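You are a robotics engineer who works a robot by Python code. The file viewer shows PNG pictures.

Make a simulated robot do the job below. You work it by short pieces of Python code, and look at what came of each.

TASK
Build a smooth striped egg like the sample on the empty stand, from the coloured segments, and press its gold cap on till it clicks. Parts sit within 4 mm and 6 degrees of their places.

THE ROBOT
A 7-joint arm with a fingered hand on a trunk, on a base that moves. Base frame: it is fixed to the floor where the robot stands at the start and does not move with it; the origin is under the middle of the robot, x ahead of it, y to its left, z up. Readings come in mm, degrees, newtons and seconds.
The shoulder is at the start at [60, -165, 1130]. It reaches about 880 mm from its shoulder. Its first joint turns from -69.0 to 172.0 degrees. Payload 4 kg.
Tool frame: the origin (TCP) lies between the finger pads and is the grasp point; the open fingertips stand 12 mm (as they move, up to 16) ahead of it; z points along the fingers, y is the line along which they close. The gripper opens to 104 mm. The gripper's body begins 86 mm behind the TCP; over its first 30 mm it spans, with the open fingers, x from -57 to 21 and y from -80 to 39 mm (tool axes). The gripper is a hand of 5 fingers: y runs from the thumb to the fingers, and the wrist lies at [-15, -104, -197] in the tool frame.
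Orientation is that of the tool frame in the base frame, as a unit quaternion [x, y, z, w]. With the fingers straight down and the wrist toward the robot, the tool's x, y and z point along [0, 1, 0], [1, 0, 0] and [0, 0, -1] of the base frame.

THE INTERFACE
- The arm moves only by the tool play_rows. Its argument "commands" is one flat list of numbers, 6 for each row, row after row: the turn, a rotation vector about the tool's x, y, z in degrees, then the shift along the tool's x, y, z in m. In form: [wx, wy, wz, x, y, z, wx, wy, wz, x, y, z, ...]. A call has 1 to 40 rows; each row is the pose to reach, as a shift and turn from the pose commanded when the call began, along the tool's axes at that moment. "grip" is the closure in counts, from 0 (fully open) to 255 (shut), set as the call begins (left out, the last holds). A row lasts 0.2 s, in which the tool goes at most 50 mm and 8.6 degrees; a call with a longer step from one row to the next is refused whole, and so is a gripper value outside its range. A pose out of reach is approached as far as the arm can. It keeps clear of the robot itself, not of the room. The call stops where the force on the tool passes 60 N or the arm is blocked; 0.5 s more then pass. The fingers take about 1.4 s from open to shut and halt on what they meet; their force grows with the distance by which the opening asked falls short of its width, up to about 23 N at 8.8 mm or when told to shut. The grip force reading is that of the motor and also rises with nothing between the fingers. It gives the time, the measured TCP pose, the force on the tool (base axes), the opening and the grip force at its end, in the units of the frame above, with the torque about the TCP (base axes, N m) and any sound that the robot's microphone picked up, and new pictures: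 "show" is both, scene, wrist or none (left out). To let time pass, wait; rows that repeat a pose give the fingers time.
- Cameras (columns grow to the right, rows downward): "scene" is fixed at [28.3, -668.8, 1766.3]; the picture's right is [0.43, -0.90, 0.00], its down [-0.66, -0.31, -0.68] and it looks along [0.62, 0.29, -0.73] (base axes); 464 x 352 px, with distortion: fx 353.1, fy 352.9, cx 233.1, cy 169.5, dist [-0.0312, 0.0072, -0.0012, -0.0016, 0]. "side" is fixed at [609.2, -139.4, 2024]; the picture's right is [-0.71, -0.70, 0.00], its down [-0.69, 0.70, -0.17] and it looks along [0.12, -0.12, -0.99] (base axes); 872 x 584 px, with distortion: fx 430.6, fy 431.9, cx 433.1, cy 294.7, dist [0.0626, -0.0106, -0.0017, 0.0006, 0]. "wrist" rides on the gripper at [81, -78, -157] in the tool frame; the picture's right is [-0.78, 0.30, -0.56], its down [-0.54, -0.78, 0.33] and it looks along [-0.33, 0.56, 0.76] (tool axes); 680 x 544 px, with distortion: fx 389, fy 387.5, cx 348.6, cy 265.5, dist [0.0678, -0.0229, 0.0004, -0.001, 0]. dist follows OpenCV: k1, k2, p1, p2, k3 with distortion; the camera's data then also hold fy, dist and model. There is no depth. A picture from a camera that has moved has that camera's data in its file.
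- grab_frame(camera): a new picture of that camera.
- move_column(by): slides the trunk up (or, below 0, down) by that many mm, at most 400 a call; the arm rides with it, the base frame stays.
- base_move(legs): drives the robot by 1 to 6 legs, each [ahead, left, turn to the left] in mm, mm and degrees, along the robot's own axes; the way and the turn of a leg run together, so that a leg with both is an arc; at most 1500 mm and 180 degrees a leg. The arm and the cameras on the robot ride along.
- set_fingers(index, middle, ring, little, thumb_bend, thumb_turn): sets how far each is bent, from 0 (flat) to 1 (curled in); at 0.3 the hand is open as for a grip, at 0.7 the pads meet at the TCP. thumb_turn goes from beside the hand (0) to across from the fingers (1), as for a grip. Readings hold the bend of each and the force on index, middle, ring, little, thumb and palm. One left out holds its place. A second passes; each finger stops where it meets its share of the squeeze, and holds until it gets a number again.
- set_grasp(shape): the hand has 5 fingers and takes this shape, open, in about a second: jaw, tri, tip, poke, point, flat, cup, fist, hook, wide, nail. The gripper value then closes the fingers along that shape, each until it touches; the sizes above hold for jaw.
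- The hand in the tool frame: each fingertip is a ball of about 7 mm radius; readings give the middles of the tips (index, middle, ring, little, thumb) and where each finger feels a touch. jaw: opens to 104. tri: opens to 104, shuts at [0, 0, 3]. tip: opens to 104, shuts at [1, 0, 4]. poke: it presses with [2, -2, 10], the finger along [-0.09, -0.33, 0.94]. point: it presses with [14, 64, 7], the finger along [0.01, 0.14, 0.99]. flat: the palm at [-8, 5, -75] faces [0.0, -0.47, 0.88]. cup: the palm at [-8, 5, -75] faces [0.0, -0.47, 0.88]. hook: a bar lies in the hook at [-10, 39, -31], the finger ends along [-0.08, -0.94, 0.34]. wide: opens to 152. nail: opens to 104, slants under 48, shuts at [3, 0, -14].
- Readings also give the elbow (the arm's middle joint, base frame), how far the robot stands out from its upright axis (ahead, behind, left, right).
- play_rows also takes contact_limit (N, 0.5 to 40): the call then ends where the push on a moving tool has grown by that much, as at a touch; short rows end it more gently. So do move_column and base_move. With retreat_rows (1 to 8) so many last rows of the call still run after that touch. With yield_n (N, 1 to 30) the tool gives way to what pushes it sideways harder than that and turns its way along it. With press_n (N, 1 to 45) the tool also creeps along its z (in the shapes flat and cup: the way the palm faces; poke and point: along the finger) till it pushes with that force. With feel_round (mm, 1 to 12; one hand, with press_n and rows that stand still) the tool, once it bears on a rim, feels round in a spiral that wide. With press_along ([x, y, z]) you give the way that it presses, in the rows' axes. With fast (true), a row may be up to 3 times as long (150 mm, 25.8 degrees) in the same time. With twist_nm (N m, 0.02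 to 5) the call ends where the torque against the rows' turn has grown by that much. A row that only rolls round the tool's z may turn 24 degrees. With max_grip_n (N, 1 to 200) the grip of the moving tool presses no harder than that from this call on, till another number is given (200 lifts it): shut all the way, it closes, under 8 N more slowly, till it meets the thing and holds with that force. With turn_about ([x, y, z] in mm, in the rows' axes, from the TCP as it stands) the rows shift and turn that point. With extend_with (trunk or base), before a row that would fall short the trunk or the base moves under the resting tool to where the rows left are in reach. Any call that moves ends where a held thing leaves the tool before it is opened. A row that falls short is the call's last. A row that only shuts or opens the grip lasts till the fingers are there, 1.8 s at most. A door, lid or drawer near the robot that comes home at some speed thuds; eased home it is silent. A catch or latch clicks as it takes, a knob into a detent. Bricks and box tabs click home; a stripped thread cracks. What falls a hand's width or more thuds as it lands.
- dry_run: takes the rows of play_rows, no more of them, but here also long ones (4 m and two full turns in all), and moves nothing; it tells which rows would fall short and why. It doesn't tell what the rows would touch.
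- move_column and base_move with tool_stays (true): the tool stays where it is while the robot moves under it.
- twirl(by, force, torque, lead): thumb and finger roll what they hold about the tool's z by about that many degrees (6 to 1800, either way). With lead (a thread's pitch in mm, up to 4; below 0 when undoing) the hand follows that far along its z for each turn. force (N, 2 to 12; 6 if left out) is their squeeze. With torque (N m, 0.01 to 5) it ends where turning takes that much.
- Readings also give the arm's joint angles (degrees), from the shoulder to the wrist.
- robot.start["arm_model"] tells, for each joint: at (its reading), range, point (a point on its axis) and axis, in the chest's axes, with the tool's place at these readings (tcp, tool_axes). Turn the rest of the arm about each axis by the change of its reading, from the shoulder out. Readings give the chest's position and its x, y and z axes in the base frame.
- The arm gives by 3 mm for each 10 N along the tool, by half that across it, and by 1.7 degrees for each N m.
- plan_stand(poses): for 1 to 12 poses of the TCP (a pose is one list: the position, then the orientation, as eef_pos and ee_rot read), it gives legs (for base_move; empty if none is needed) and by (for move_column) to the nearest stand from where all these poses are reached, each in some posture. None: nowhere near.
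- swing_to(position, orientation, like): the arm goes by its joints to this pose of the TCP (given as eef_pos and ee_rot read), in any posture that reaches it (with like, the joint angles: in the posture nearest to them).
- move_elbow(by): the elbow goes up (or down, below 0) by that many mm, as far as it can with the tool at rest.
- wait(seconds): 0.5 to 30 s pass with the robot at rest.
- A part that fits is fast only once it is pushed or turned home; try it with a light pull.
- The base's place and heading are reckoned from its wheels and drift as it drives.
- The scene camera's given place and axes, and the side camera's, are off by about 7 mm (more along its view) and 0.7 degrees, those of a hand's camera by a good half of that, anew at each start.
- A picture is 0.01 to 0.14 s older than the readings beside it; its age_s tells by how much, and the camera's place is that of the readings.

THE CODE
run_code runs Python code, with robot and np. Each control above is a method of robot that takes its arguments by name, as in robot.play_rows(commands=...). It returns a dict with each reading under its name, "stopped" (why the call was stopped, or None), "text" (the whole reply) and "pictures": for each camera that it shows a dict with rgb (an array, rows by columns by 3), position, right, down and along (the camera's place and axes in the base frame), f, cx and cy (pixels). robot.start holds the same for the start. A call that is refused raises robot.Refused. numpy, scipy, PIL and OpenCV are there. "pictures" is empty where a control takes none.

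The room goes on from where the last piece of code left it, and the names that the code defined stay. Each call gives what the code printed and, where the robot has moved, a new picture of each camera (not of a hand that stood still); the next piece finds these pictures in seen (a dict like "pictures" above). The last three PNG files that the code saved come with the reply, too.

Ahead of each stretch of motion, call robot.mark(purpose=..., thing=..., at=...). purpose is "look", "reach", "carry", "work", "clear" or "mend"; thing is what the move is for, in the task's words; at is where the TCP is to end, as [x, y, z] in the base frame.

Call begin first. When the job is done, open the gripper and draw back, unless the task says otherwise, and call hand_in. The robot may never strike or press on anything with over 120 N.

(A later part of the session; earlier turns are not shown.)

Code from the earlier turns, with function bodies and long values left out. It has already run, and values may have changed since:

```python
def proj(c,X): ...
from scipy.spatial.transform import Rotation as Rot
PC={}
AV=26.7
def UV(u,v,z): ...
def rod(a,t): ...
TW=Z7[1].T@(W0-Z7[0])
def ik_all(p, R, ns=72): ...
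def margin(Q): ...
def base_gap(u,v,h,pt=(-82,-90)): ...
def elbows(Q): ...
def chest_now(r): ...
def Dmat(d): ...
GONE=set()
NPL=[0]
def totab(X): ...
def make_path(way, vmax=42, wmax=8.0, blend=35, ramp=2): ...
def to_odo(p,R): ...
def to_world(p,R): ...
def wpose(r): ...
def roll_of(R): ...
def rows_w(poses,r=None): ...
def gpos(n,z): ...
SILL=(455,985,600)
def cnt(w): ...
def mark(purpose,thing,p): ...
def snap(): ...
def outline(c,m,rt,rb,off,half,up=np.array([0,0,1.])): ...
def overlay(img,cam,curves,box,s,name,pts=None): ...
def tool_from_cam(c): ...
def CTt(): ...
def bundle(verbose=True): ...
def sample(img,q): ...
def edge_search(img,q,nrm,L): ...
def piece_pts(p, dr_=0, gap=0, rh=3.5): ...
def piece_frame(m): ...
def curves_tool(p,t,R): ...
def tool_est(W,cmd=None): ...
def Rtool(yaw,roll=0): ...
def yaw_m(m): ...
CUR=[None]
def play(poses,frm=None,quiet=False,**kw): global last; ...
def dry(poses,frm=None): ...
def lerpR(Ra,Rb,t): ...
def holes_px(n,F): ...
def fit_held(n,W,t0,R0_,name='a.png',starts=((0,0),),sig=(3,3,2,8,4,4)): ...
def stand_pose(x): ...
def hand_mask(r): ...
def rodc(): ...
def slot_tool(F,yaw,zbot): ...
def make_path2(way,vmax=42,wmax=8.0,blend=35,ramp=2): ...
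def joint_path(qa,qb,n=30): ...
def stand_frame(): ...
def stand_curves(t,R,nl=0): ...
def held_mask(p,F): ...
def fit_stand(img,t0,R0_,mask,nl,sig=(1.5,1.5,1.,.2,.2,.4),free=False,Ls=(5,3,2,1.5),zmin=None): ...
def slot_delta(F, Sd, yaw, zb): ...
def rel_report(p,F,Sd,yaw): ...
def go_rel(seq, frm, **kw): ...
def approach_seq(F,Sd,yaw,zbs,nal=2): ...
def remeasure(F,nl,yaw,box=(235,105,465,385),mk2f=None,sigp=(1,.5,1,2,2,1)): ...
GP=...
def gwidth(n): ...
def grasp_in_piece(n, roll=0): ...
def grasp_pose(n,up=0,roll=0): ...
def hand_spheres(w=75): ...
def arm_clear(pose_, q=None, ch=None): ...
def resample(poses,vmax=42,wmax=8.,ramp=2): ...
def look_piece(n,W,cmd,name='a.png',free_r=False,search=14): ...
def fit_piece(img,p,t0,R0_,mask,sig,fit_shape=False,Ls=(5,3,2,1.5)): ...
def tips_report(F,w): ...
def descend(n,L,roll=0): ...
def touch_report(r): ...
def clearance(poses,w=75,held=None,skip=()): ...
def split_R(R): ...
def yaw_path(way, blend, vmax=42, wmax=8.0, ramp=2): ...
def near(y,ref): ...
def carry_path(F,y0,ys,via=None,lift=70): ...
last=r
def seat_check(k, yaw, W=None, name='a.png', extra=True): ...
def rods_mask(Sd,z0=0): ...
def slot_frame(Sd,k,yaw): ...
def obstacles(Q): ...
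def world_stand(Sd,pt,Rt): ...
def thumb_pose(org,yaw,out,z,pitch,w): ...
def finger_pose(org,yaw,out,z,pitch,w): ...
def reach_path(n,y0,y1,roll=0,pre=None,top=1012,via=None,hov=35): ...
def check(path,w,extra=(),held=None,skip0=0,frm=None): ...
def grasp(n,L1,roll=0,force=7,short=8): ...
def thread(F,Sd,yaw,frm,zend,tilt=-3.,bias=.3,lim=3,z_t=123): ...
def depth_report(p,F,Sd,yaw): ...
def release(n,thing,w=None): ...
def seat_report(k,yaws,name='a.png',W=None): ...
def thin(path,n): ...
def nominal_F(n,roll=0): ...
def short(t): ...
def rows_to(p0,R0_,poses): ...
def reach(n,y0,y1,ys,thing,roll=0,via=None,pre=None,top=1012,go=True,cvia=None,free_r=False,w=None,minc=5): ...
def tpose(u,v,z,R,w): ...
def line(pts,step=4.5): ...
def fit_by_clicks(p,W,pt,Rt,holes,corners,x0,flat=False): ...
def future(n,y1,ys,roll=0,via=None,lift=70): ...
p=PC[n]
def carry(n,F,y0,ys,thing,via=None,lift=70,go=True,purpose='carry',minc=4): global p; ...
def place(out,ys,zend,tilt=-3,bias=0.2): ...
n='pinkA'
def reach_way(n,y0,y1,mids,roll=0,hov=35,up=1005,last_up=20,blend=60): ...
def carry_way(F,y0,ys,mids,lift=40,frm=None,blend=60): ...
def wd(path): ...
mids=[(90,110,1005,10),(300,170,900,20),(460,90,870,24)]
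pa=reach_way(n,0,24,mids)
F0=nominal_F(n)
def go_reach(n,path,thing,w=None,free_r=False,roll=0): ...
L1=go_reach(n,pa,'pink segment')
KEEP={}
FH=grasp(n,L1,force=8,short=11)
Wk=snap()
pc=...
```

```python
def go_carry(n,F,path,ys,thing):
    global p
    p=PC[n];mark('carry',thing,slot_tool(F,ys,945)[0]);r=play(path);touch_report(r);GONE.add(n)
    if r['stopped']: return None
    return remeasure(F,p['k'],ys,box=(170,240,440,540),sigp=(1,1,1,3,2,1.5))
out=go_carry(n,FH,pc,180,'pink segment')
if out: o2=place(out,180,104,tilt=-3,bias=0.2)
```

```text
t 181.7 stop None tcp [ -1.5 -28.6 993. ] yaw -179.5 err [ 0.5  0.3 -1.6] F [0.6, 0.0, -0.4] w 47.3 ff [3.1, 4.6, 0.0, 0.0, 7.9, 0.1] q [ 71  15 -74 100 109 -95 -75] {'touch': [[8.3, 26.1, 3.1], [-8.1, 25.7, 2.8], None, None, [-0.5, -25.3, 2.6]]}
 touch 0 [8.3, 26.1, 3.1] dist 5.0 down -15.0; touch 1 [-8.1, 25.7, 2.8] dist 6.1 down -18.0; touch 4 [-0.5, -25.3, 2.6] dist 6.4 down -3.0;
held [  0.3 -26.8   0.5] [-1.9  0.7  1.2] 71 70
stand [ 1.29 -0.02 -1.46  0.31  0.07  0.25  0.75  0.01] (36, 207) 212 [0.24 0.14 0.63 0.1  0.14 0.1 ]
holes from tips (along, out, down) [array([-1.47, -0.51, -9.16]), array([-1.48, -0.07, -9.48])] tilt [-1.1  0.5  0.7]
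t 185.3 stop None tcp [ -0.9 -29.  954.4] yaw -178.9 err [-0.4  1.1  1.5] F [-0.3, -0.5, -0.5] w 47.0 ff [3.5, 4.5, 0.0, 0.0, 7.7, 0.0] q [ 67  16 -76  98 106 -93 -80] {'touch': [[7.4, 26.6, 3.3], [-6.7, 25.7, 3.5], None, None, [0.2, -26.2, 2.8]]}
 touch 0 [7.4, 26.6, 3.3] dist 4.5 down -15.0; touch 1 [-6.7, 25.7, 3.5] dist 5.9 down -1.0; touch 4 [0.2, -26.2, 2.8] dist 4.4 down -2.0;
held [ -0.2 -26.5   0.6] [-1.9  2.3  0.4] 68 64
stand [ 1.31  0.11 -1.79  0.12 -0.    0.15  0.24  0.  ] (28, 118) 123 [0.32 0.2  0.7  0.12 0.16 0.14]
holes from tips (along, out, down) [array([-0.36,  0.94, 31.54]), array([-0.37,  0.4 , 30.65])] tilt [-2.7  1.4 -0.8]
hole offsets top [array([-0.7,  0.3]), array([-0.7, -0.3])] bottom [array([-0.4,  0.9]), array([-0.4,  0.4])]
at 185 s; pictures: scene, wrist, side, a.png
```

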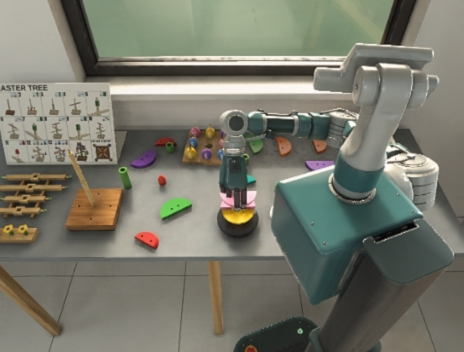

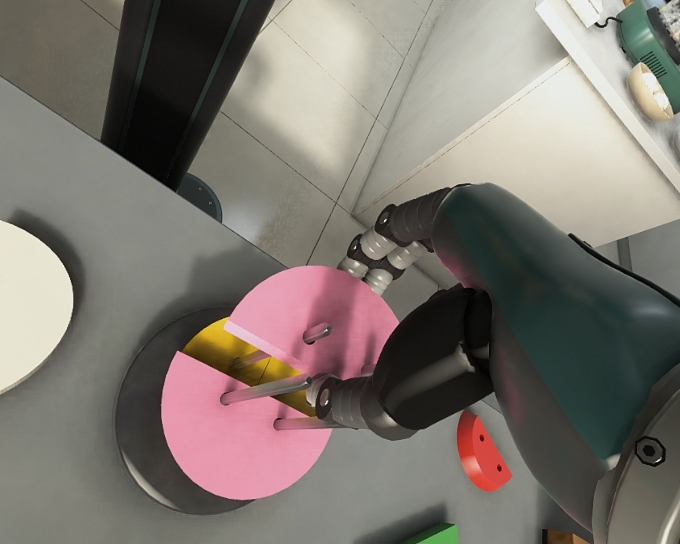

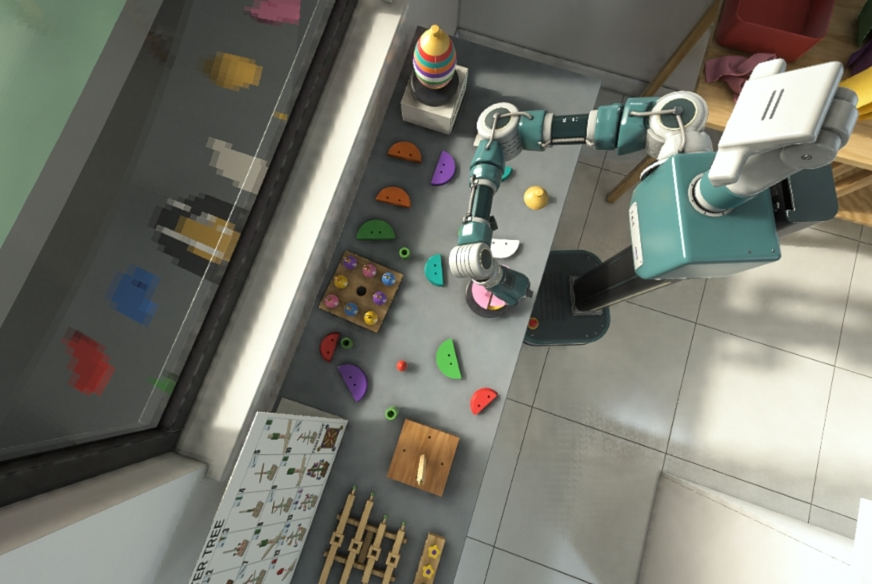

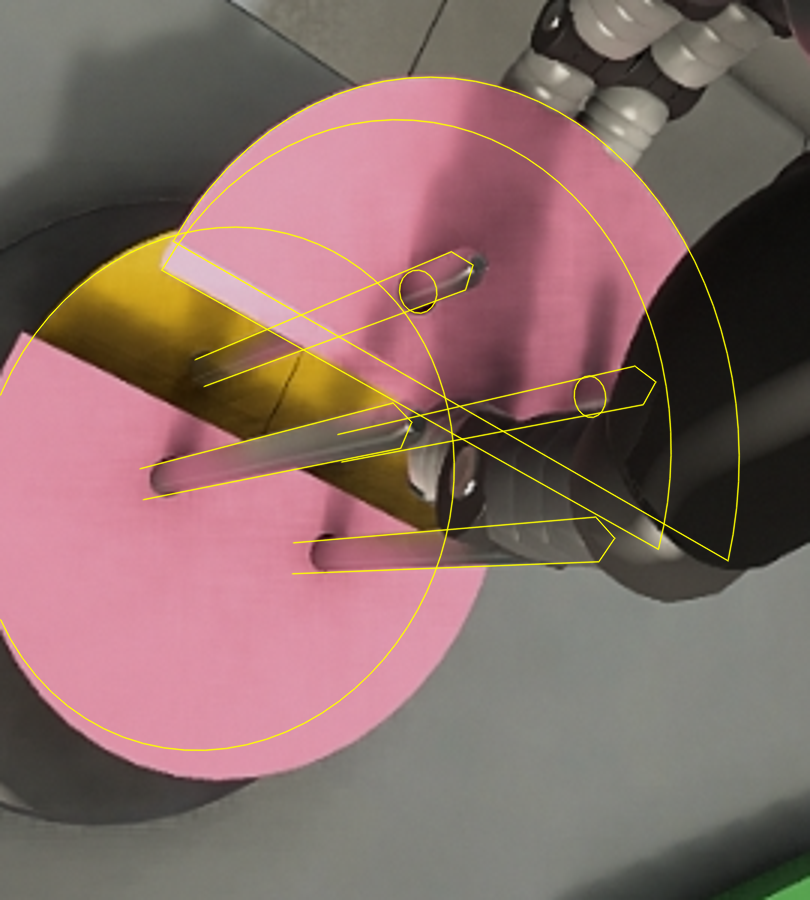

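```python
r=release(n,'pink segment',w=gwidth(n)+12);print(r.get('sound'))
Sd,pt,Rt,ok=seat_report(2,[180,0]);print(ok,NPL)
```

```text
t 187.0 stop None tcp [ -2.1 -27.4 954.1] yaw -178.9 err [0.5 2.9 1.2] F [-0.4, -0.2, 0.3] w 65.6 ff [0.0, 0.0, 0.1, 0.0, 0.0, 0.0] q [ 67  16 -76  98 106 -93 -80] {'mean force': [-0.28, 0.08, -0.18]}
None
slot 180 inliers seated/caught [32, 80] top middle [ -0.2   0.9 -14.4] tilt [ 5.8 -0.1  0.1]
slot 0 inliers seated/caught [99, 68] top middle [-0.1 -0.2  0.1] tilt [-0.2  0.2 -0.1]
False [6]
at 187 s; pictures: scene, wrist, side, a.png
```

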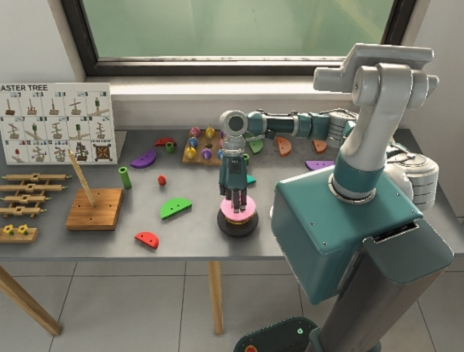

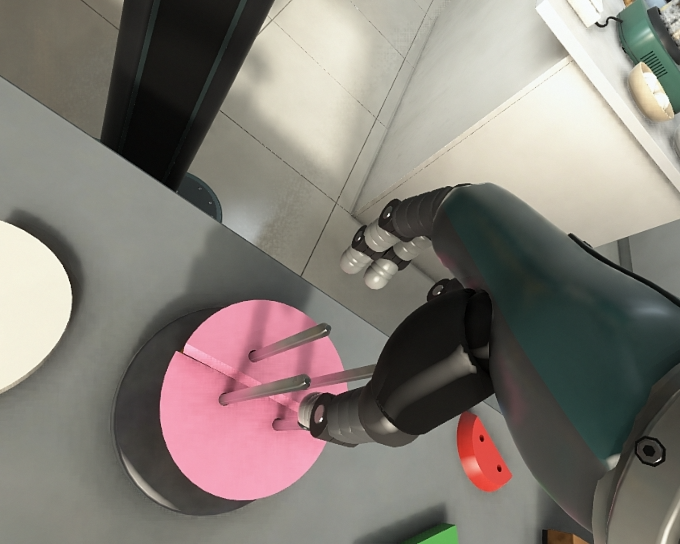

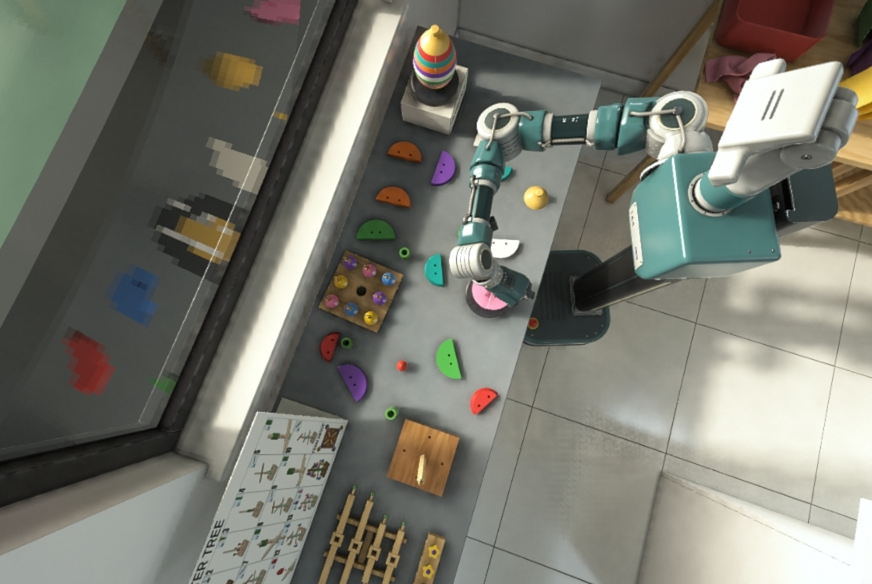

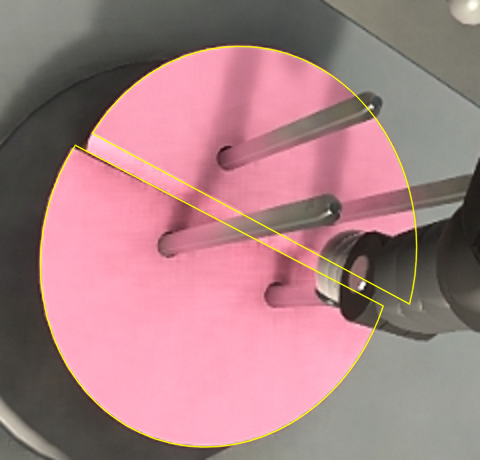

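```python
org,Rst=world_stand(Sd,pt,Rt);print(totab(org))
PIT,WW=40,45
c0=CUR[0]
def cure_in(org,yaw,out,z,PIT,WW,c0):
    p0,R_=c0;f0=p0+R_@[0,WW/2+7,3.6];m=Rtool(yaw)[:,1];o0=(f0-org)@m;z0=f0[2]-org[2];pit0=np.degrees(split_R(R_)[1][0])
    way=[c0,finger_pose(org,yaw,o0+10,z0-6,pit0+PIT*.3,WW),finger_pose(org,yaw,out+4,z+(z0-z)*.45,PIT*.92,WW),finger_pose(org,yaw,out,z,PIT,WW)]
    return make_path2(way,vmax=22,wmax=7,blend=15)
pa=cure_in(org,180,65,32,PIT,WW,c0)
seq=[finger_pose(org,180,o,z,PIT,WW) for o,z in[(57.5,32),(54.8,35),(54.5,40.5)]]
print(len(pa),dry(pa+seq)[:200],clearance(pa,WW,skip=('table',)),clearance(seq,WW,skip=('table','egg')),clearance(pa[:3],66,skip=('table',)))
H=hand_spheres(WW)
for P_,R_ in pa[::2]+seq[-1:]:
    X=(P_+H[[0,2,7,8,9,10,14],:3]@R_.T-org);print(np.c_[X@Rtool(180)[:,1],X[:,2]].round().astype(int).tolist())
```

```text
[ -0.04433976  -1.55926744 835.0681647 ]
9 every row is in reach {'rods': (4, 'row', 3, 'sph', 7), 'egg': (2, 'row', 8, 'sph', 1)} {'rods': (5, 'row', 2, 'sph', 7)} {'rods': (4, 'row', 1, 'sph', 7)}
[[59, 113], [0, 115], [-5, 137], [1, 161], [11, 183], [36, 160], [47, 207]]
[[67, 105], [9, 118], [8, 141], [19, 163], [34, 183], [53, 156], [74, 200]]
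[[69, 85], [16, 111], [20, 133], [36, 152], [55, 168], [67, 137], [97, 175]]
[[67, 54], [21, 90], [30, 111], [49, 127], [71, 138], [76, 105], [114, 137]]
[[65, 32], [20, 70], [29, 90], [49, 105], [71, 116], [76, 83], [114, 113]]
[[54, 40], [9, 78], [19, 99], [38, 114], [61, 125], [65, 91], [104, 122]]
at 187 s; pictures: scene, wrist, side
```

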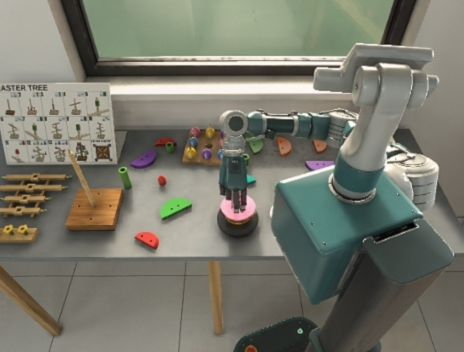

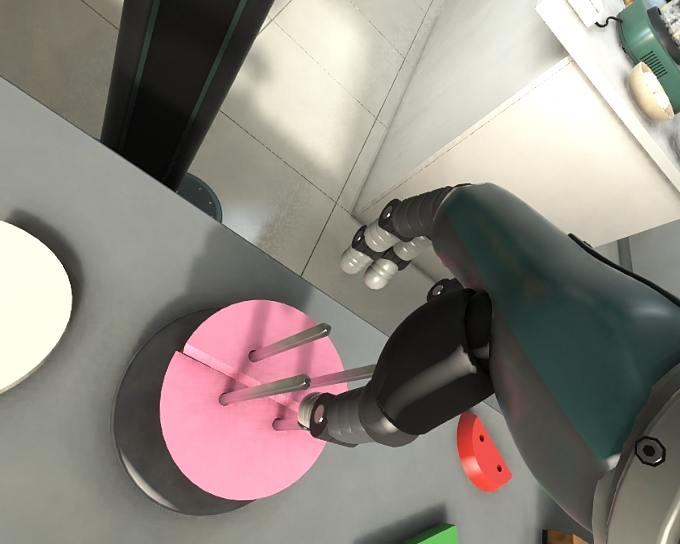

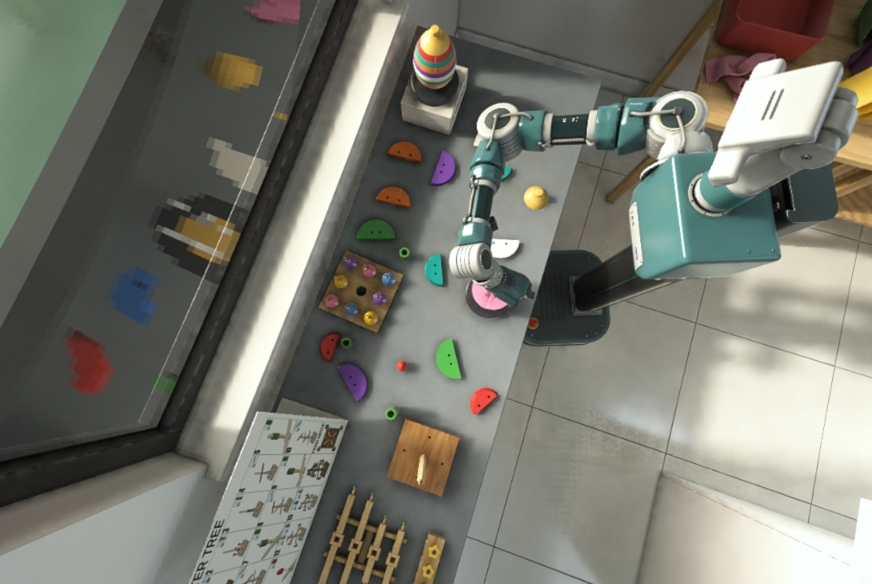

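```python
def cure_in(org,yaw,out,z,PIT,WW,c0):
    p0,R_=c0;f0=p0+R_@[0,WW/2+7,3.6];m=Rtool(yaw)[:,1];o0=(f0-org)@m;z0=f0[2]-org[2];pit0=np.degrees(split_R(R_)[1][0])
    way=[c0,finger_pose(org,yaw,o0+20,z0-3,pit0+PIT*.25,WW),finger_pose(org,yaw,out+12,z+(z0-z)*.4,PIT*.95,WW),finger_pose(org,yaw,out,z,PIT,WW)]
    return make_path2(way,vmax=22,wmax=7,blend=18)
pa=cure_in(org,180,65,32,PIT,WW,c0);print(len(pa),dry(pa)[:40],clearance(pa,WW,skip=('table',)))
mark('mend','pink segment',seq[-1][0])
r=play(pa,grip=cnt(WW));touch_report(r)
Sd,pt,Rt,ok=seat_report(2,[180]);org2,_=world_stand(Sd,pt,Rt);print(org2-org)
print([((pt+Rt@np.array(t)-org2)@np.c_[Rtool(180)[:,0],Rtool(180)[:,1],[0,0,1]]).round(1) for t in r['fingertips']])
```

```text
9 every row is in reach {'rods': (5, 'row', 1, 'sph', 2), 'egg': (2, 'row', 8, 'sph', 1)}
t 189.8 stop None tcp [ -0.  -44.3 888.8] yaw -179.8 err [1.8 0.9 0. ] F [-0.7, -0.7, 0.0] w 44.3 ff [0.0, 0.1, 0.0, 0.0, 0.0, 0.0] q [ 73   7 -98 114  68 -90 -51] {}

slot 180 inliers seated/caught [27, 69] top middle [ -0.2   0.6 -14.1] tilt [ 5.8 -0.3 -0.1]
[-0.49429556  0.19816015  0.92959251]
[array([ 9.9, 64.4, 30.9]), array([-8.6, 64.1, 30.7]), array([-24.7,  73.4, 100.5]), array([-36.1,  76.3, 105. ]), array([ 0.2, 18.6, 69.7])]
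at 190 s; pictures: scene, wrist, side, a.png
```

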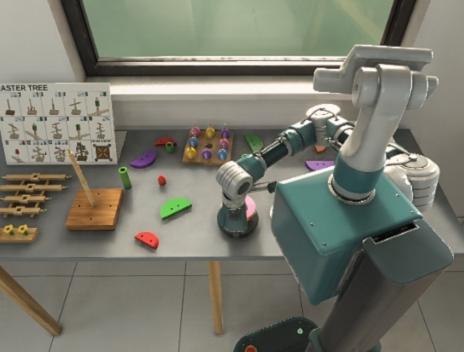

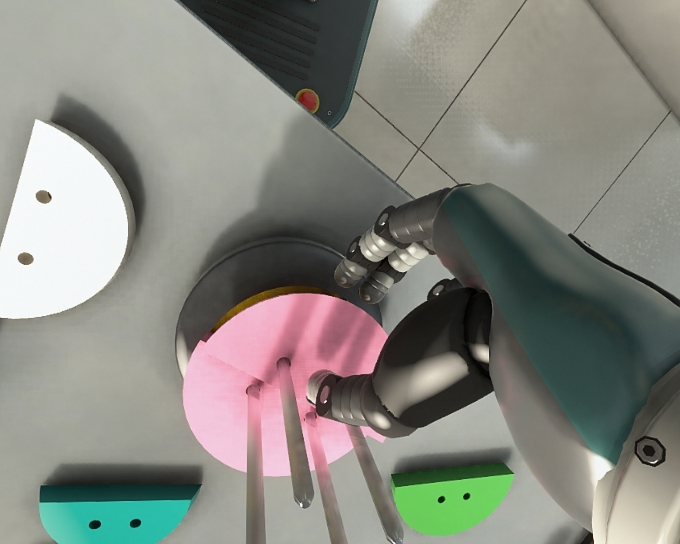

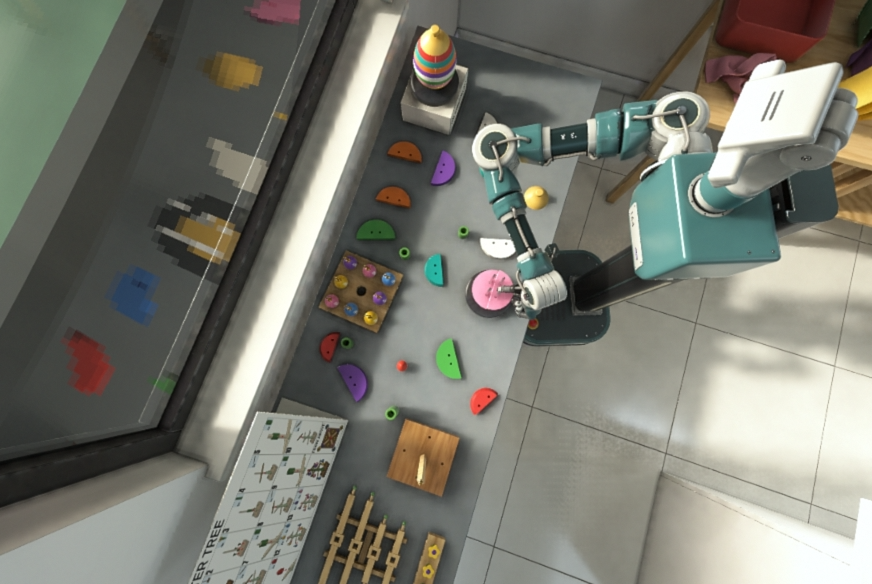

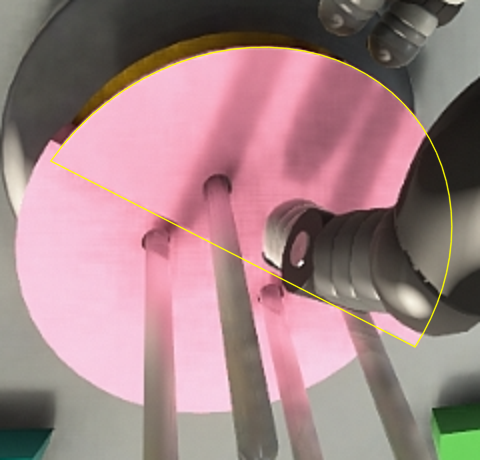

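```python
org=org2
seq=[finger_pose(org,180,o,z,PIT,WW) for o,z in[(61,31.5),(57.8,32),(56,33.5),(55,35.5),(54.7,38),(54.6,40.5)]]
r=play(seq,frm=(pt,Rt),contact_limit=4);touch_report(r)
W=snap();pt,Rt=tool_est(W,CUR[0]);mk=hand_mask(last);ts,Rs_=stand_frame();Sd=fit_stand(W['rgb'],Rt.T@(ts-pt),Rt.T@Rs_,mk,2)
def tilt_fit(W,Sd,k,yaw,cands,p):
    tp,Rp=slot_frame(Sd,k,yaw);mk=hand_mask(last);res=[]
    for dz,ax in cands:
        G=fit_piece(W['rgb'],p,tp-Rp[:,2]*dz,Rp@rod(np.array([1.,0,0]),np.radians(ax)),mk|rods_mask(Sd,14*k+18+dz),(1,1,2,2.5,.5,1.5),Ls=(3,2.5,2,1.5));res.append(G)
        print((dz,ax),G['nin'],(Rp.T@(G['t']-tp)).round(1),np.degrees(Rot.from_matrix(Rp.T@G['R']).as_rotvec()).round(1))
    G=max(res,key=lambda g:g['nin']);q=proj(CTt(),tp)[0].astype(int);box=(max(q[0]-120,0),max(q[1]-115,0),min(q[0]+120,680),min(q[1]+115,544))
    overlay(W['rgb'],CTt(),curves_tool(p,G['t'],G['R'])[:1],box,3,'a.png');return G
G=tilt_fit(W,Sd,2,180,[(14,0),(13,-5),(10,-5.5),(5,-5.5),(0,0)],PC['pinkA'])
```

```text
t 191.5 stop None tcp [ -1.1 -36.2 898. ] yaw -179.7 err [-0.3  0.6 -0.2] F [-3.9, -0.8, -2.0] w 45.7 ff [1.6, 2.2, 0.0, 0.0, 0.0, 0.0] q [ 74   7 -97 114  69 -90 -52] {'touch': [[8.1, 27.4, 6.3], [-6.8, 26.5, 6.7], None, None, None]}
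 touch 0 [8.1, 27.4, 6.3] dist 4.3 down -4.0; touch 1 [-6.8, 26.5, 6.7] dist 4.5 down -18.0;
(14, 0) 44 [  2.4  -0.2 -13.3] [ 0.7 -1.3  1.3]
(13, -5) 44 [  2.1  -0.1 -13.8] [ 0.2 -3.4  3.8]
(10, -5.5) 58 [ 1.1  0.1 -5.2] [-5.8 -0.6  0.5]
(5, -5.5) 67 [ 0.7 -0.1 -3.6] [-6.2 -0.   0.1]
(0, 0) 54 [ 0.4 -0.5 -2.4] [-5.8  0.1  0.1]
at 192 s; pictures: scene, wrist, side, a.png
```

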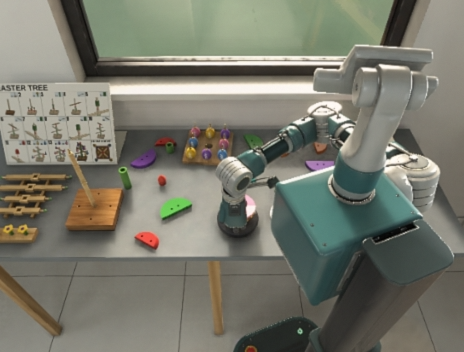

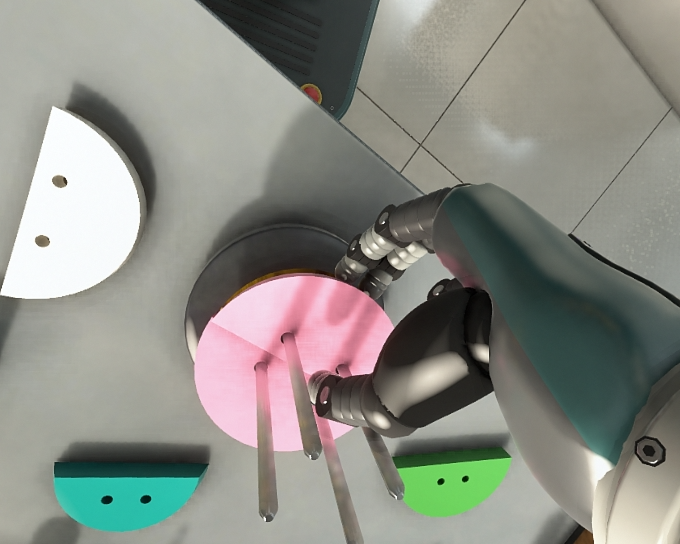

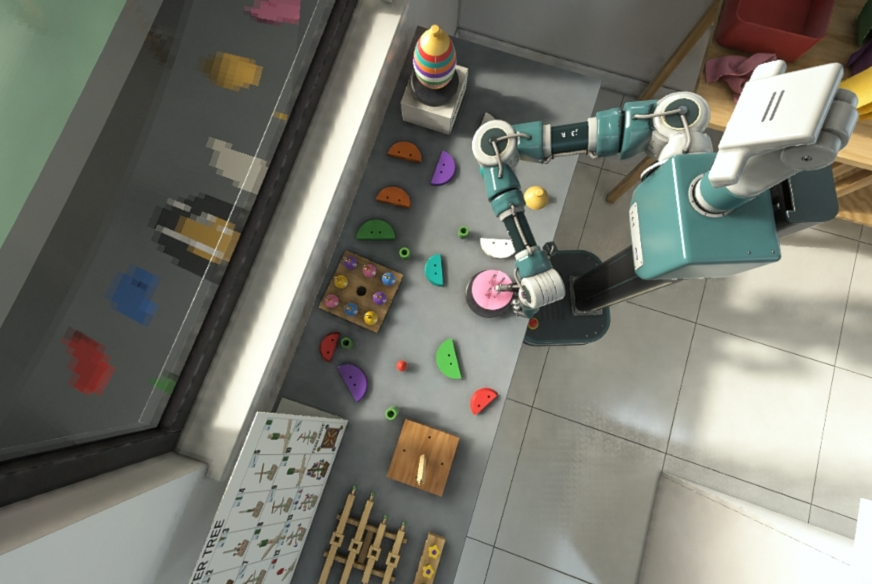

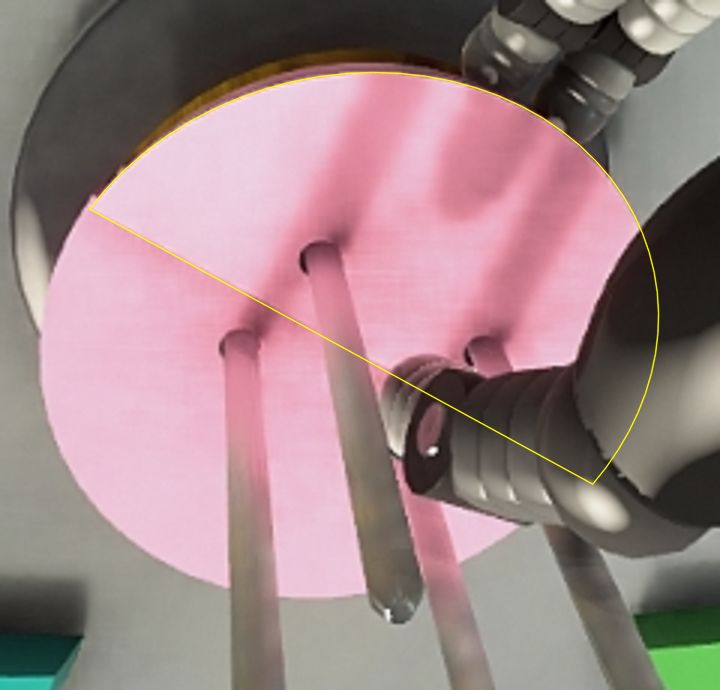

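```python
mark('clear','pink segment',finger_pose(org,180,72,42,PIT,WW)[0])
r=play([finger_pose(org,180,o,z,PIT,WW) for o,z in[(56,38.5),(59,37.5),(64,38.5),(72,42)]]);touch_report(r)
Sd,pt,Rt,ok=seat_report(2,[180,0]);print(ok)
```

```text
t 192.8 stop None tcp [ -2.3 -52.3 898.5] yaw -179.8 err [ 0.3  2.2 -1.2] F [-0.2, 1.2, 0.0] w 43.2 ff [0.1, 0.1, 0.0, 0.0, 0.1, 0.1] q [ 74   6 -98 115  69 -91 -49] {}

slot 180 inliers seated/caught [69, 15] top middle [ 0.1 -0.4  0.1] tilt [-0.1 -0.1  0.1]
slot 0 inliers seated/caught [82, 17] top middle [-0.1 -0.   0.1] tilt [ 0.1  0.1 -0. ]
True
at 193 s; pictures: scene, wrist, side, a.png
```

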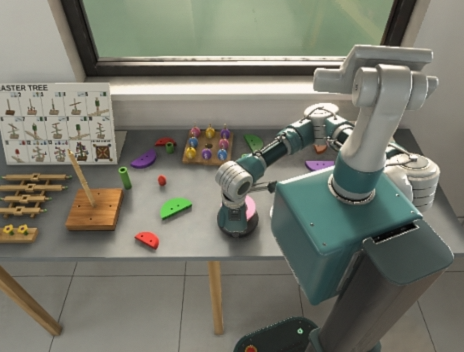

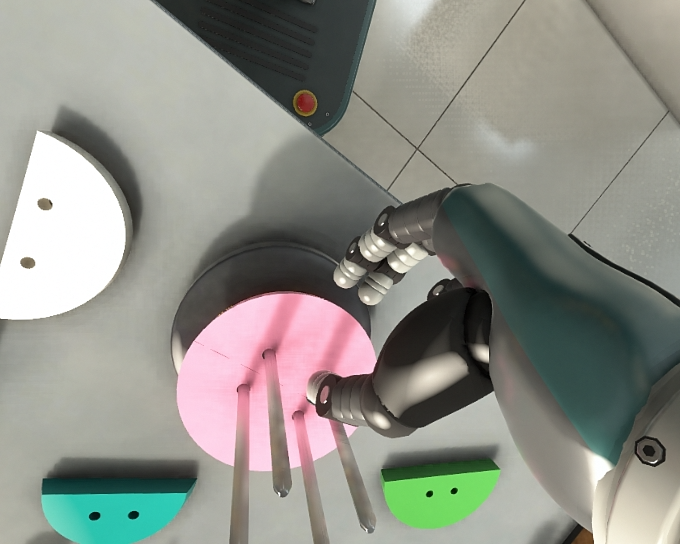

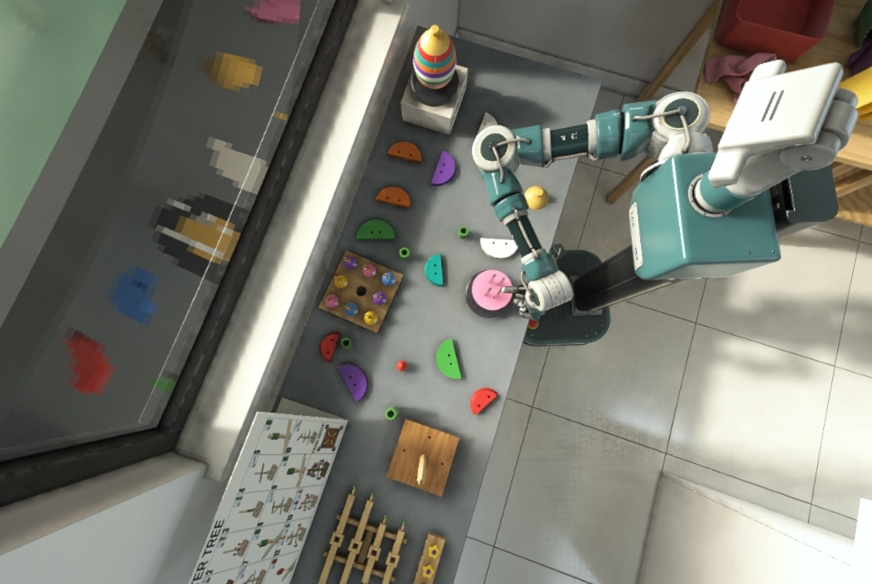

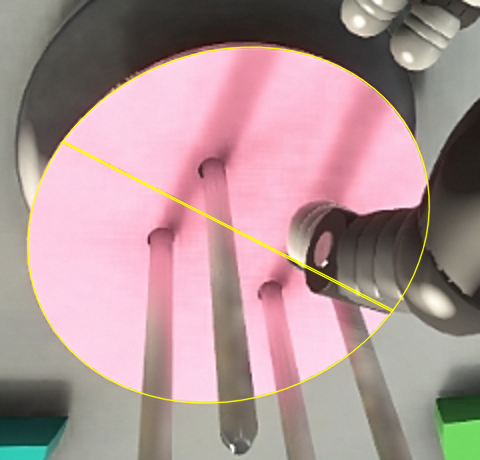

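```python
def gwidth(n):
    p=PC[n];hf,ht=p.get('gp') or GP[n[:-1]]
    if p.get('flip'):
        a=min(ht,14)/14;return p['rb']*(1-a)+p['rt']*a
    a=min(hf,14)/14;r_=p['rb']*(1-a)+p['rt']*a;return np.sqrt((r_+7)**2-81)-7
def grasp_in_piece(n,roll=0):
    p=PC[n];hf,ht=p.get('gp') or GP[n[:-1]];w=gwidth(n);th=np.arcsin((hf-ht+1.1)/(w+14))
    R=rod(np.array([0,1.,0]),np.radians(roll))@rod(np.array([1.,0,0]),-th)
    if p.get('flip'): R=np.diag([-1.,-1,1])@R
    mid=np.array([0,w/2+.1,14-(hf+ht)/2]);return mid-R@[0,0,3.05],R
GP['green']=(9.8,11.5);GP['white']=(10,10.8)
def gp_(n,flip=False,roll=0,up=0):
    o=PC[n].get('flip');PC[n]['flip']=flip;P=grasp_pose(n,up,roll);PC[n]['flip']=o;return P
def chest_at(u,v,h,z):
    a=np.radians(h+AV);return UV(u,v,z),np.array([[np.cos(a),-np.sin(a),0],[np.sin(a),np.cos(a),0],[0,0,1.]])
def sc(ch,P):
    Q=ik_all(ch[1].T@(P[0]-ch[0]),ch[1].T@P[1],36)
    if len(Q): Q=Q[(Q[:,5]<0)&(Q[:,2]<0)]
    if not len(Q): return -99
    m=np.minimum(margin(Q),Q[:,3]-12);E=elbows(Q);Ew=E@ch[1].T+ch[0];m[(Ew[:,2]<1030)|(np.hypot(E[:,0],E[:,1])<230)]=-50
    Wc=ch[1].T@(P[0]+P[1]@TW-ch[0]);d=np.linalg.norm(np.maximum(np.abs(Wc)-[125,125,135],0))
    return int(m.max()) if d>85 else -60
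Fn=nominal_F('greenB')
TG={'gA':gp_('greenA',roll=8),'gB':gp_('greenB'),'wAf':gp_('whiteA',True),'wB':gp_('whiteB'),'pA':gp_('purpleA'),'pAf':gp_('purpleA',True),'pB':gp_('purpleB'),'pBf':gp_('purpleB',True),'oA':gp_('orangeA',roll=8),'oB':gp_('orangeB',roll=8),'tA':gp_('tealA'),'tB':gp_('tealB'),'rA':gp_('redA'),'rB':gp_('redB')}
for y in(0,90,180,270): TG['s%d'%y]=slot_tool(Fn,y,1005);TG['l%d'%y]=slot_tool(Fn,y,935)
for k,P in TG.items(): print(k,totab(P[0]+P[1]@TW).round(),end=' ')
import time,itertools
t0=time.time();RES={}
for h in(0,15,30,45,60):
  for u in range(-40,260,40):
    v=-150
    while base_gap(u,v,h)<22: v-=10
    for vv in {v,v-50,v-100}:
      if vv<-430: continue
      for z in(1130,1230,1330):
        c_=chest_at(u,vv,h,z);RES[(u,vv,h,z)]={k:sc(c_,P) for k,P in TG.items()}
print(time.time()-t0,len(RES))
need=['gA','wAf','wB','pA','oA','oB','tA','tB','s0','s90','s180','s270','l0','l90','l180','l270']
for extra in([],['gB'],['pBf']):
  print(extra)
  for k in sorted(RES,key=lambda k:-min(RES[k][j] for j in need+extra))[:5]: print(k,RES[k])
```

```text
gA [  -4.  292. 1008.] gB [-150.  -25. 1012.] wAf [ 479.   40. 1010.] wB [ 234.   48. 1010.] pA [ 304.  343. 1007.] pAf [ 330.  118. 1007.] pB [-436.  342. 1007.] pBf [-249.  214. 1007.] oA [ 223.  312. 1000.] oB [  80.  297. 1000.] tA [ 474.  124. 1001.] tB [  79.   59. 1001.] rA [-263.  248.  996.] rB [-341. -191.  996.] s0 [  14.  -78. 1217.] l0 [  14.  -78. 1147.] s90 [  74.   12. 1217.] l90 [  74.   12. 1147.] s180 [ -16.   73. 1217.] l180 [ -16.   73. 1147.] s270 [ -76.  -17. 1217.] l270 [ -76.  -17. 1147.] 12.364243030548096 282
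[]
(240, -270, 30, 1330) {'gA': 21, 'gB': 11, 'wAf': 29, 'wB': 28, 'pA': 27, 'pAf': 34, 'pB': -99, 'pBf': -99, 'oA': 20, 'oB': 18, 'tA': 35, 'tB': 45, 'rA': -99, 'rB': -99, 's0': 17, 'l0': 17, 's90': 17, 'l90': 23, 's180': 39, 'l180': 42, 's270': 20, 'l270': 20}
(200, -310, 30, 1330) {'gA': 14, 'gB': 20, 'wAf': 34, 'wB': 31, 'pA': 19, 'pAf': 40, 'pB': -99, 'pBf': -99, 'oA': 26, 'oB': 22, 'tA': 30, 'tB': 46, 'rA': -99, 'rB': -99, 's0': 17, 'l0': 21, 's90': 15, 'l90': 21, 's180': 37, 'l180': 42, 's270': 20, 'l270': 22}
(240, -320, 30, 1230) {'gA': 26, 'gB': 17, 'wAf': 19, 'wB': 19, 'pA': 25, 'pAf': 27, 'pB': -99, 'pBf': -99, 'oA': 21, 'oB': 17, 'tA': 16, 'tB': 38, 'rA': -99, 'rB': -99, 's0': 21, 'l0': 23, 's90': 19, 'l90': 21, 's180': 36, 'l180': 39, 's270': 14, 'l270': 15}
(200, -290, 15, 1230) {'gA': 23, 'gB': 7, 'wAf': 20, 'wB': 19, 'pA': 24, 'pAf': 27, 'pB': -99, 'pBf': -99, 'oA': 21, 'oB': 18, 'tA': 34, 'tB': 37, 'rA': -99, 'rB': -99, 's0': 19, 'l0': 18, 's90': 17, 'l90': 19, 's180': 33, 'l180': 33, 's270': 15, 'l270': 13}
(160, -320, 15, 1230) {'gA': 26, 'gB': 15, 'wAf': 28, 'wB': 21, 'pA': 18, 'pAf': 33, 'pB': -99, 'pBf': -99, 'oA': 27, 'oB': 22, 'tA': 42, 'tB': 36, 'rA': -99, 'rB': -99, 's0': 14, 'l0': 17, 's90': 15, 'l90': 17, 's180': 34, 'l180': 40, 's270': 12, 'l270': 15}
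['gB']
(200, -310, 30, 1330) {'gA': 14, 'gB': 20, 'wAf': 34, 'wB': 31, 'pA': 19, 'pAf': 40, 'pB': -99, 'pBf': -99, 'oA': 26, 'oB': 22, 'tA': 30, 'tB': 46, 'rA': -99, 'rB': -99, 's0': 17, 'l0': 21, 's90': 15, 'l90': 21, 's180': 37, 'l180': 42, 's270': 20, 'l270': 22}
(240, -320, 30, 1230) {'gA': 26, 'gB': 17, 'wAf': 19, 'wB': 19, 'pA': 25, 'pAf': 27, 'pB': -99, 'pBf': -99, 'oA': 21, 'oB': 17, 'tA': 16, 'tB': 38, 'rA': -99, 'rB': -99, 's0': 21, 'l0': 23, 's90': 19, 'l90': 21, 's180': 36, 'l180': 39, 's270': 14, 'l270': 15}
(160, -320, 15, 1230) {'gA': 26, 'gB': 15, 'wAf': 28, 'wB': 21, 'pA': 18, 'pAf': 33, 'pB': -99, 'pBf': -99, 'oA': 27, 'oB': 22, 'tA': 42, 'tB': 36, 'rA': -99, 'rB': -99, 's0': 14, 'l0': 17, 's90': 15, 'l90': 17, 's180': 34, 'l180': 40, 's270': 12, 'l270': 15}
(200, -360, 30, 1230) {'gA': 18, 'gB': 26, 'wAf': 28, 'wB': 23, 'pA': 17, 'pAf': 34, 'pB': -99, 'pBf': -99, 'oA': 28, 'oB': 24, 'tA': 19, 'tB': 39, 'rA': -99, 'rB': -99, 's0': 17, 'l0': 19, 's90': 18, 'l90': 20, 's180': 34, 'l180': 37, 's270': 12, 'l270': 14}
(200, -310, 30, 1230) {'gA': 27, 'gB': 24, 'wAf': 21, 'wB': 15, 'pA': 23, 'pAf': 25, 'pB': -99, 'pBf': -99, 'oA': 22, 'oB': 16, 'tA': 22, 'tB': 31, 'rA': -99, 'rB': -99, 's0': 13, 'l0': 15, 's90': 11, 'l90': 13, 's180': 33, 'l180': 35, 's270': 16, 'l270': 19}
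['pBf']
(40, -360, 15, 1130) {'gA': 29, 'gB': 36, 'wAf': 40, 'wB': 18, 'pA': 3, 'pAf': 37, 'pB': -99, 'pBf': 9, 'oA': 31, 'oB': 25, 'tA': 25, 'tB': 22, 'rA': -99, 'rB': -5, 's0': 3, 'l0': 0, 's90': 12, 'l90': 9, 's180': 23, 'l180': 27, 's270': 5, 'l270': 8}
(80, -380, 30, 1130) {'gA': 27, 'gB': 36, 'wAf': 27, 'wB': 15, 'pA': 5, 'pAf': 34, 'pB': -99, 'pBf': 17, 'oA': 31, 'oB': 23, 'tA': 27, 'tB': 21, 'rA': -99, 'rB': 3, 's0': 3, 'l0': 0, 's90': 10, 'l90': 8, 's180': 21, 'l180': 27, 's270': 5, 'l270': 11}
(120, -310, 30, 1130) {'gA': 24, 'gB': 34, 'wAf': 21, 'wB': 2, 'pA': 15, 'pAf': 18, 'pB': -99, 'pBf': 23, 'oA': 21, 'oB': 15, 'tA': 27, 'tB': 12, 'rA': -99, 'rB': -6, 's0': 1, 'l0': 0, 's90': 3, 'l90': 0, 's180': 23, 'l180': 21, 's270': 14, 'l270': 20}
(120, -310, 30, 1230) {'gA': 26, 'gB': 35, 'wAf': 30, 'wB': 14, 'pA': 18, 'pAf': 28, 'pB': -99, 'pBf': 6, 'oA': 26, 'oB': 17, 'tA': 17, 'tB': 23, 'rA': -99, 'rB': -7, 's0': 0, 'l0': 1, 's90': 0, 'l90': 3, 's180': 21, 'l180': 23, 's270': 20, 'l270': 22}
(120, -390, 45, 1130) {'gA': 26, 'gB': 35, 'wAf': 21, 'wB': 12, 'pA': 8, 'pAf': 31, 'pB': -99, 'pBf': 23, 'oA': 29, 'oB': 21, 'tA': 20, 'tB': 18, 'rA': -99, 'rB': 11, 's0': 1, 'l0': 0, 's90': 8, 'l90': 5, 's180': 24, 'l180': 25, 's270': 8, 'l270': 12}
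at 193 s; pictures: none, as the robot has not moved
```

```python
t0=time.time();RES={}
keys=['gA','gB','wAf','wB','pA','pBf','oA','oB','tA','tB','s0','l0','s90','l90','s180','l180','s270','l270']
for h in(10,20,30,40,50):
  for u in range(60,220,20):
    v=-200
    while base_gap(u,v,h)<24: v-=5
    for vv in {v,v-25,v-50,v-75}:
      for z in(1130,1180,1230,1290,1350):
        c_=chest_at(u,vv,h,z);RES[(u,vv,h,z)]={k:sc(c_,TG[k]) for k in keys}
print(time.time()-t0,len(RES))
for need in (keys,['gA','gB','wAf','wB','pA','pBf','s90','l90','s180','l180','s270','l270']):
  print()
  for k in sorted(RES,key=lambda k:-min(RES[k][j] for j in need))[:4]: print(k,round(base_gap(*k[:3])),RES[k])
B={}
for k in RES: B.setdefault(k[:3],{})[k[3]]=RES[k]
n1=['gA','gB','wAf','wB','pA','pBf','s90','l90','s180','l180','s270','l270'];n2=['oA','oB','tA','tB','s0','l0','s90','l90','s180','l180','s270','l270']
def two(b):
    a=max((min(B[b][z][j] for j in n1),z) for z in B[b]);c=max((min(B[b][z][j] for j in n2),z) for z in B[b]);return min(a[0],c[0]),a,c
for b in sorted(B,key=lambda b:-two(b)[0])[:6]: print(b,round(base_gap(*b)),two(b))
c_=to_world(*chest_now(last));print({k:sc(c_,TG[k]) for k in keys},{k:sc((c_[0]-[0,0,70],c_[1]),TG[k]) for k in keys})
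```

```text
26.48267936706543 800

(100, -330, 20, 1130) 26 {'gA': 26, 'gB': 30, 'wAf': 26, 'wB': 9, 'pA': 14, 'pBf': 4, 'oA': 26, 'oB': 20, 'tA': 29, 'tB': 19, 's0': 5, 'l0': 3, 's90': 9, 'l90': 7, 's180': 24, 'l180': 27, 's270': 10, 'l270': 14}
(120, -355, 30, 1130) 68 {'gA': 28, 'gB': 37, 'wAf': 25, 'wB': 10, 'pA': 12, 'pBf': 3, 'oA': 24, 'oB': 21, 'tA': 32, 'tB': 19, 's0': 5, 'l0': 3, 's90': 9, 'l90': 7, 's180': 24, 'l180': 28, 's270': 8, 'l270': 12}
(140, -320, 30, 1130) 48 {'gA': 24, 'gB': 33, 'wAf': 19, 'wB': 4, 'pA': 15, 'pBf': 14, 'oA': 19, 'oB': 16, 'tA': 30, 'tB': 16, 's0': 5, 'l0': 3, 's90': 7, 'l90': 4, 's180': 27, 'l180': 25, 's270': 12, 'l270': 18}
(60, -370, 20, 1130) 50 {'gA': 30, 'gB': 38, 'wAf': 36, 'wB': 17, 'pA': 4, 'pBf': 7, 'oA': 28, 'oB': 25, 'tA': 24, 'tB': 23, 's0': 4, 'l0': 2, 's90': 12, 'l90': 10, 's180': 23, 'l180': 29, 's270': 4, 'l270': 8}

(60, -345, 20, 1180) 26 {'gA': 31, 'gB': 36, 'wAf': 38, 'wB': 17, 'pA': 7, 'pBf': 12, 'oA': 30, 'oB': 26, 'tA': 25, 'tB': 23, 's0': 0, 'l0': 0, 's90': 6, 'l90': 6, 's180': 25, 'l180': 25, 's270': 9, 'l270': 14}
(80, -340, 20, 1130) 28 {'gA': 26, 'gB': 34, 'wAf': 31, 'wB': 11, 'pA': 11, 'pBf': 11, 'oA': 28, 'oB': 22, 'tA': 27, 'tB': 19, 's0': 3, 'l0': 1, 's90': 9, 'l90': 6, 's180': 23, 'l180': 26, 's270': 7, 'l270': 12}
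(100, -390, 40, 1130) 85 {'gA': 29, 'gB': 34, 'wAf': 21, 'wB': 14, 'pA': 6, 'pBf': 23, 'oA': 29, 'oB': 20, 'tA': 26, 'tB': 19, 's0': 1, 'l0': -1, 's90': 8, 'l90': 6, 's180': 22, 'l180': 25, 's270': 7, 'l270': 11}
(60, -345, 20, 1130) 26 {'gA': 28, 'gB': 35, 'wAf': 33, 'wB': 12, 'pA': 8, 'pBf': 16, 'oA': 26, 'oB': 23, 'tA': 26, 'tB': 18, 's0': 1, 'l0': -1, 's90': 8, 'l90': 5, 's180': 22, 'l180': 25, 's270': 5, 'l270': 10}
(80, -340, 20) 28 (6, (6, 1130), (7, 1350))
(60, -345, 20) 26 (5, (6, 1180), (5, 1350))
(100, -370, 30) 71 (5, (5, 1130), (8, 1350))
(100, -390, 40) 85 (5, (6, 1130), (5, 1350))
(120, -370, 40) 82 (5, (5, 1180), (5, 1350))
(60, -370, 20) 50 (4, (4, 1130), (4, 1290))
{'gA': 17, 'gB': 13, 'wAf': 24, 'wB': 22, 'pA': 20, 'pBf': -99, 'oA': 26, 'oB': 22, 'tA': 39, 'tB': 39, 's0': 20, 'l0': 22, 's90': 19, 'l90': 21, 's180': 33, 'l180': 40, 's270': 12, 'l270': 14} {'gA': 27, 'gB': 14, 'wAf': 17, 'wB': 14, 'pA': 20, 'pBf': -99, 'oA': 25, 'oB': 20, 'tA': 31, 'tB': 32, 's0': 21, 'l0': 20, 's90': 20, 'l90': 19, 's180': 28, 'l180': 33, 's270': 9, 'l270': 12}
at 193 s; pictures: none, as the robot has not moved
```

```python
ch=to_world(*chest_now(last))
for flip in(False,True):
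  for roll in(-12,-8,-4,0,4,8,12):
    P=gp_('greenA',flip,roll);print(flip,roll,sc(ch,P),sc((ch[0]-[0,0,60],ch[1]),P),totab(P[0]+P[1]@TW).round(),clearance([P],68,skip=('table',)))
print(SILL)
```

```text
False -12 -99 -99 [ -27.  358. 1010.] {'wall': (-20, 'row', 0, 'sph', 20)}
False -8 -99 -99 [ -23.  345. 1012.] {'wall': (-10, 'row', 0, 'sph', 20)}
False -4 -99 -99 [ -18.  332. 1012.] {'wall': (1, 'row', 0, 'sph', 20)}
False 0 -99 10 [ -13.  319. 1012.] {'wall': (13, 'row', 0, 'sph', 20)}
False 4 1 22 [  -9.  305. 1010.] {}
False 8 17 27 [  -4.  292. 1008.] {}
False 12 26 29 [   0.  279. 1004.] {}
True -12 17 29 [ 185.  376. 1010.] {'wall': (21, 'row', 0, 'sph', 19)}
True -8 -2 21 [ 180.  389. 1012.] {'wall': (9, 'row', 0, 'sph', 19)}
True -4 -99 7 [ 175.  402. 1012.] {'wall': (-3, 'row', 0, 'sph', 19)}
True 0 -99 -99 [ 171.  415. 1012.] {'wall': (-14, 'row', 0, 'sph', 19)}
True 4 -99 -99 [ 166.  429. 1010.] {'wall': (-26, 'row', 0, 'sph', 19)}
True 8 -99 -99 [ 161.  442. 1007.] {'wall': (-36, 'row', 0, 'sph', 19)}
True 12 -99 -99 [ 157.  455. 1004.] {'wall': (-43, 'row', 0, 'sph', 19), 'tray': (25, 'row', 0, 'sph', 6)}
(455, 985, 600)
at 193 s; pictures: none, as the robot has not moved
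```

```python
n='greenA';PC[n]['gp']=(10.8,11.5);RL_=7
def leave_cure(org,yaw,z_top=1005):
    p0,R_=CUR[0];a,ta=split_R(R_);a=near(a,yaw);m=Rtool(yaw)[:,1]
    return p0,a,ta,m
p0,a,ta,m=leave_cure(org,180);pg,Rg=grasp_pose(n,35,RL_);b,tb=split_R(Rg);b=near(b,-72)
way=[(p0,a,ta),(p0+m*6+[0,0,60],a,ta*.8),(UV(0,-45,1012),a-12,ta*.3),(UV(10,120,1020),a-110,tb*0),(UV(60,290,950),b+35,tb*.8),(pg+[0,0,40],b,tb),(pg,b,tb)]
pa=yaw_path(way,[30,30,80,80,20]);F0=nominal_F(n,RL_)
print(len(pa),clearance(pa[:8],44,skip=('table',)),clearance(pa[6:],68,skip=('table',)))
for ys,cm in [(-90,[(70,280,930,-75),(40,120,0,-88)]),(90,[(60,280,930,-45),(-10,130,0,45)])]:
    pc=carry_way(F0,-72,ys,cm,frm=grasp_pose(n,0,RL_));full=thin(pa,20)+[grasp_pose(n,0,RL_)]+thin(pc,17)+[slot_tool(F0,ys,945)]
    print(ys,len(pc),clearance(pc[2:],55,(PC[n],F0),('table',)),dry(full)[:350])
```

```text
37 {'rods': (11, 'row', 2, 'sph', 2), 'egg': (16, 'row', 0, 'sph', 1)} {}
-90 14 {'rods': (11, 'row', 11, 'sph', 34)} would fall short: row 29, 30, 31, 32, 33, 34, 35, 36 (row 29: joint 6, 7 at its end (1 is at the shoulder); short by 26.0 mm and 2.0 degrees; another posture of the arm reaches the last pose; with extend_with the robot looks for a place from which the rows are in reach)
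90 24 {'rods': (11, 'row', 21, 'sph', 34)} every row is in reach
at 193 s; pictures: scene, wrist, side
```

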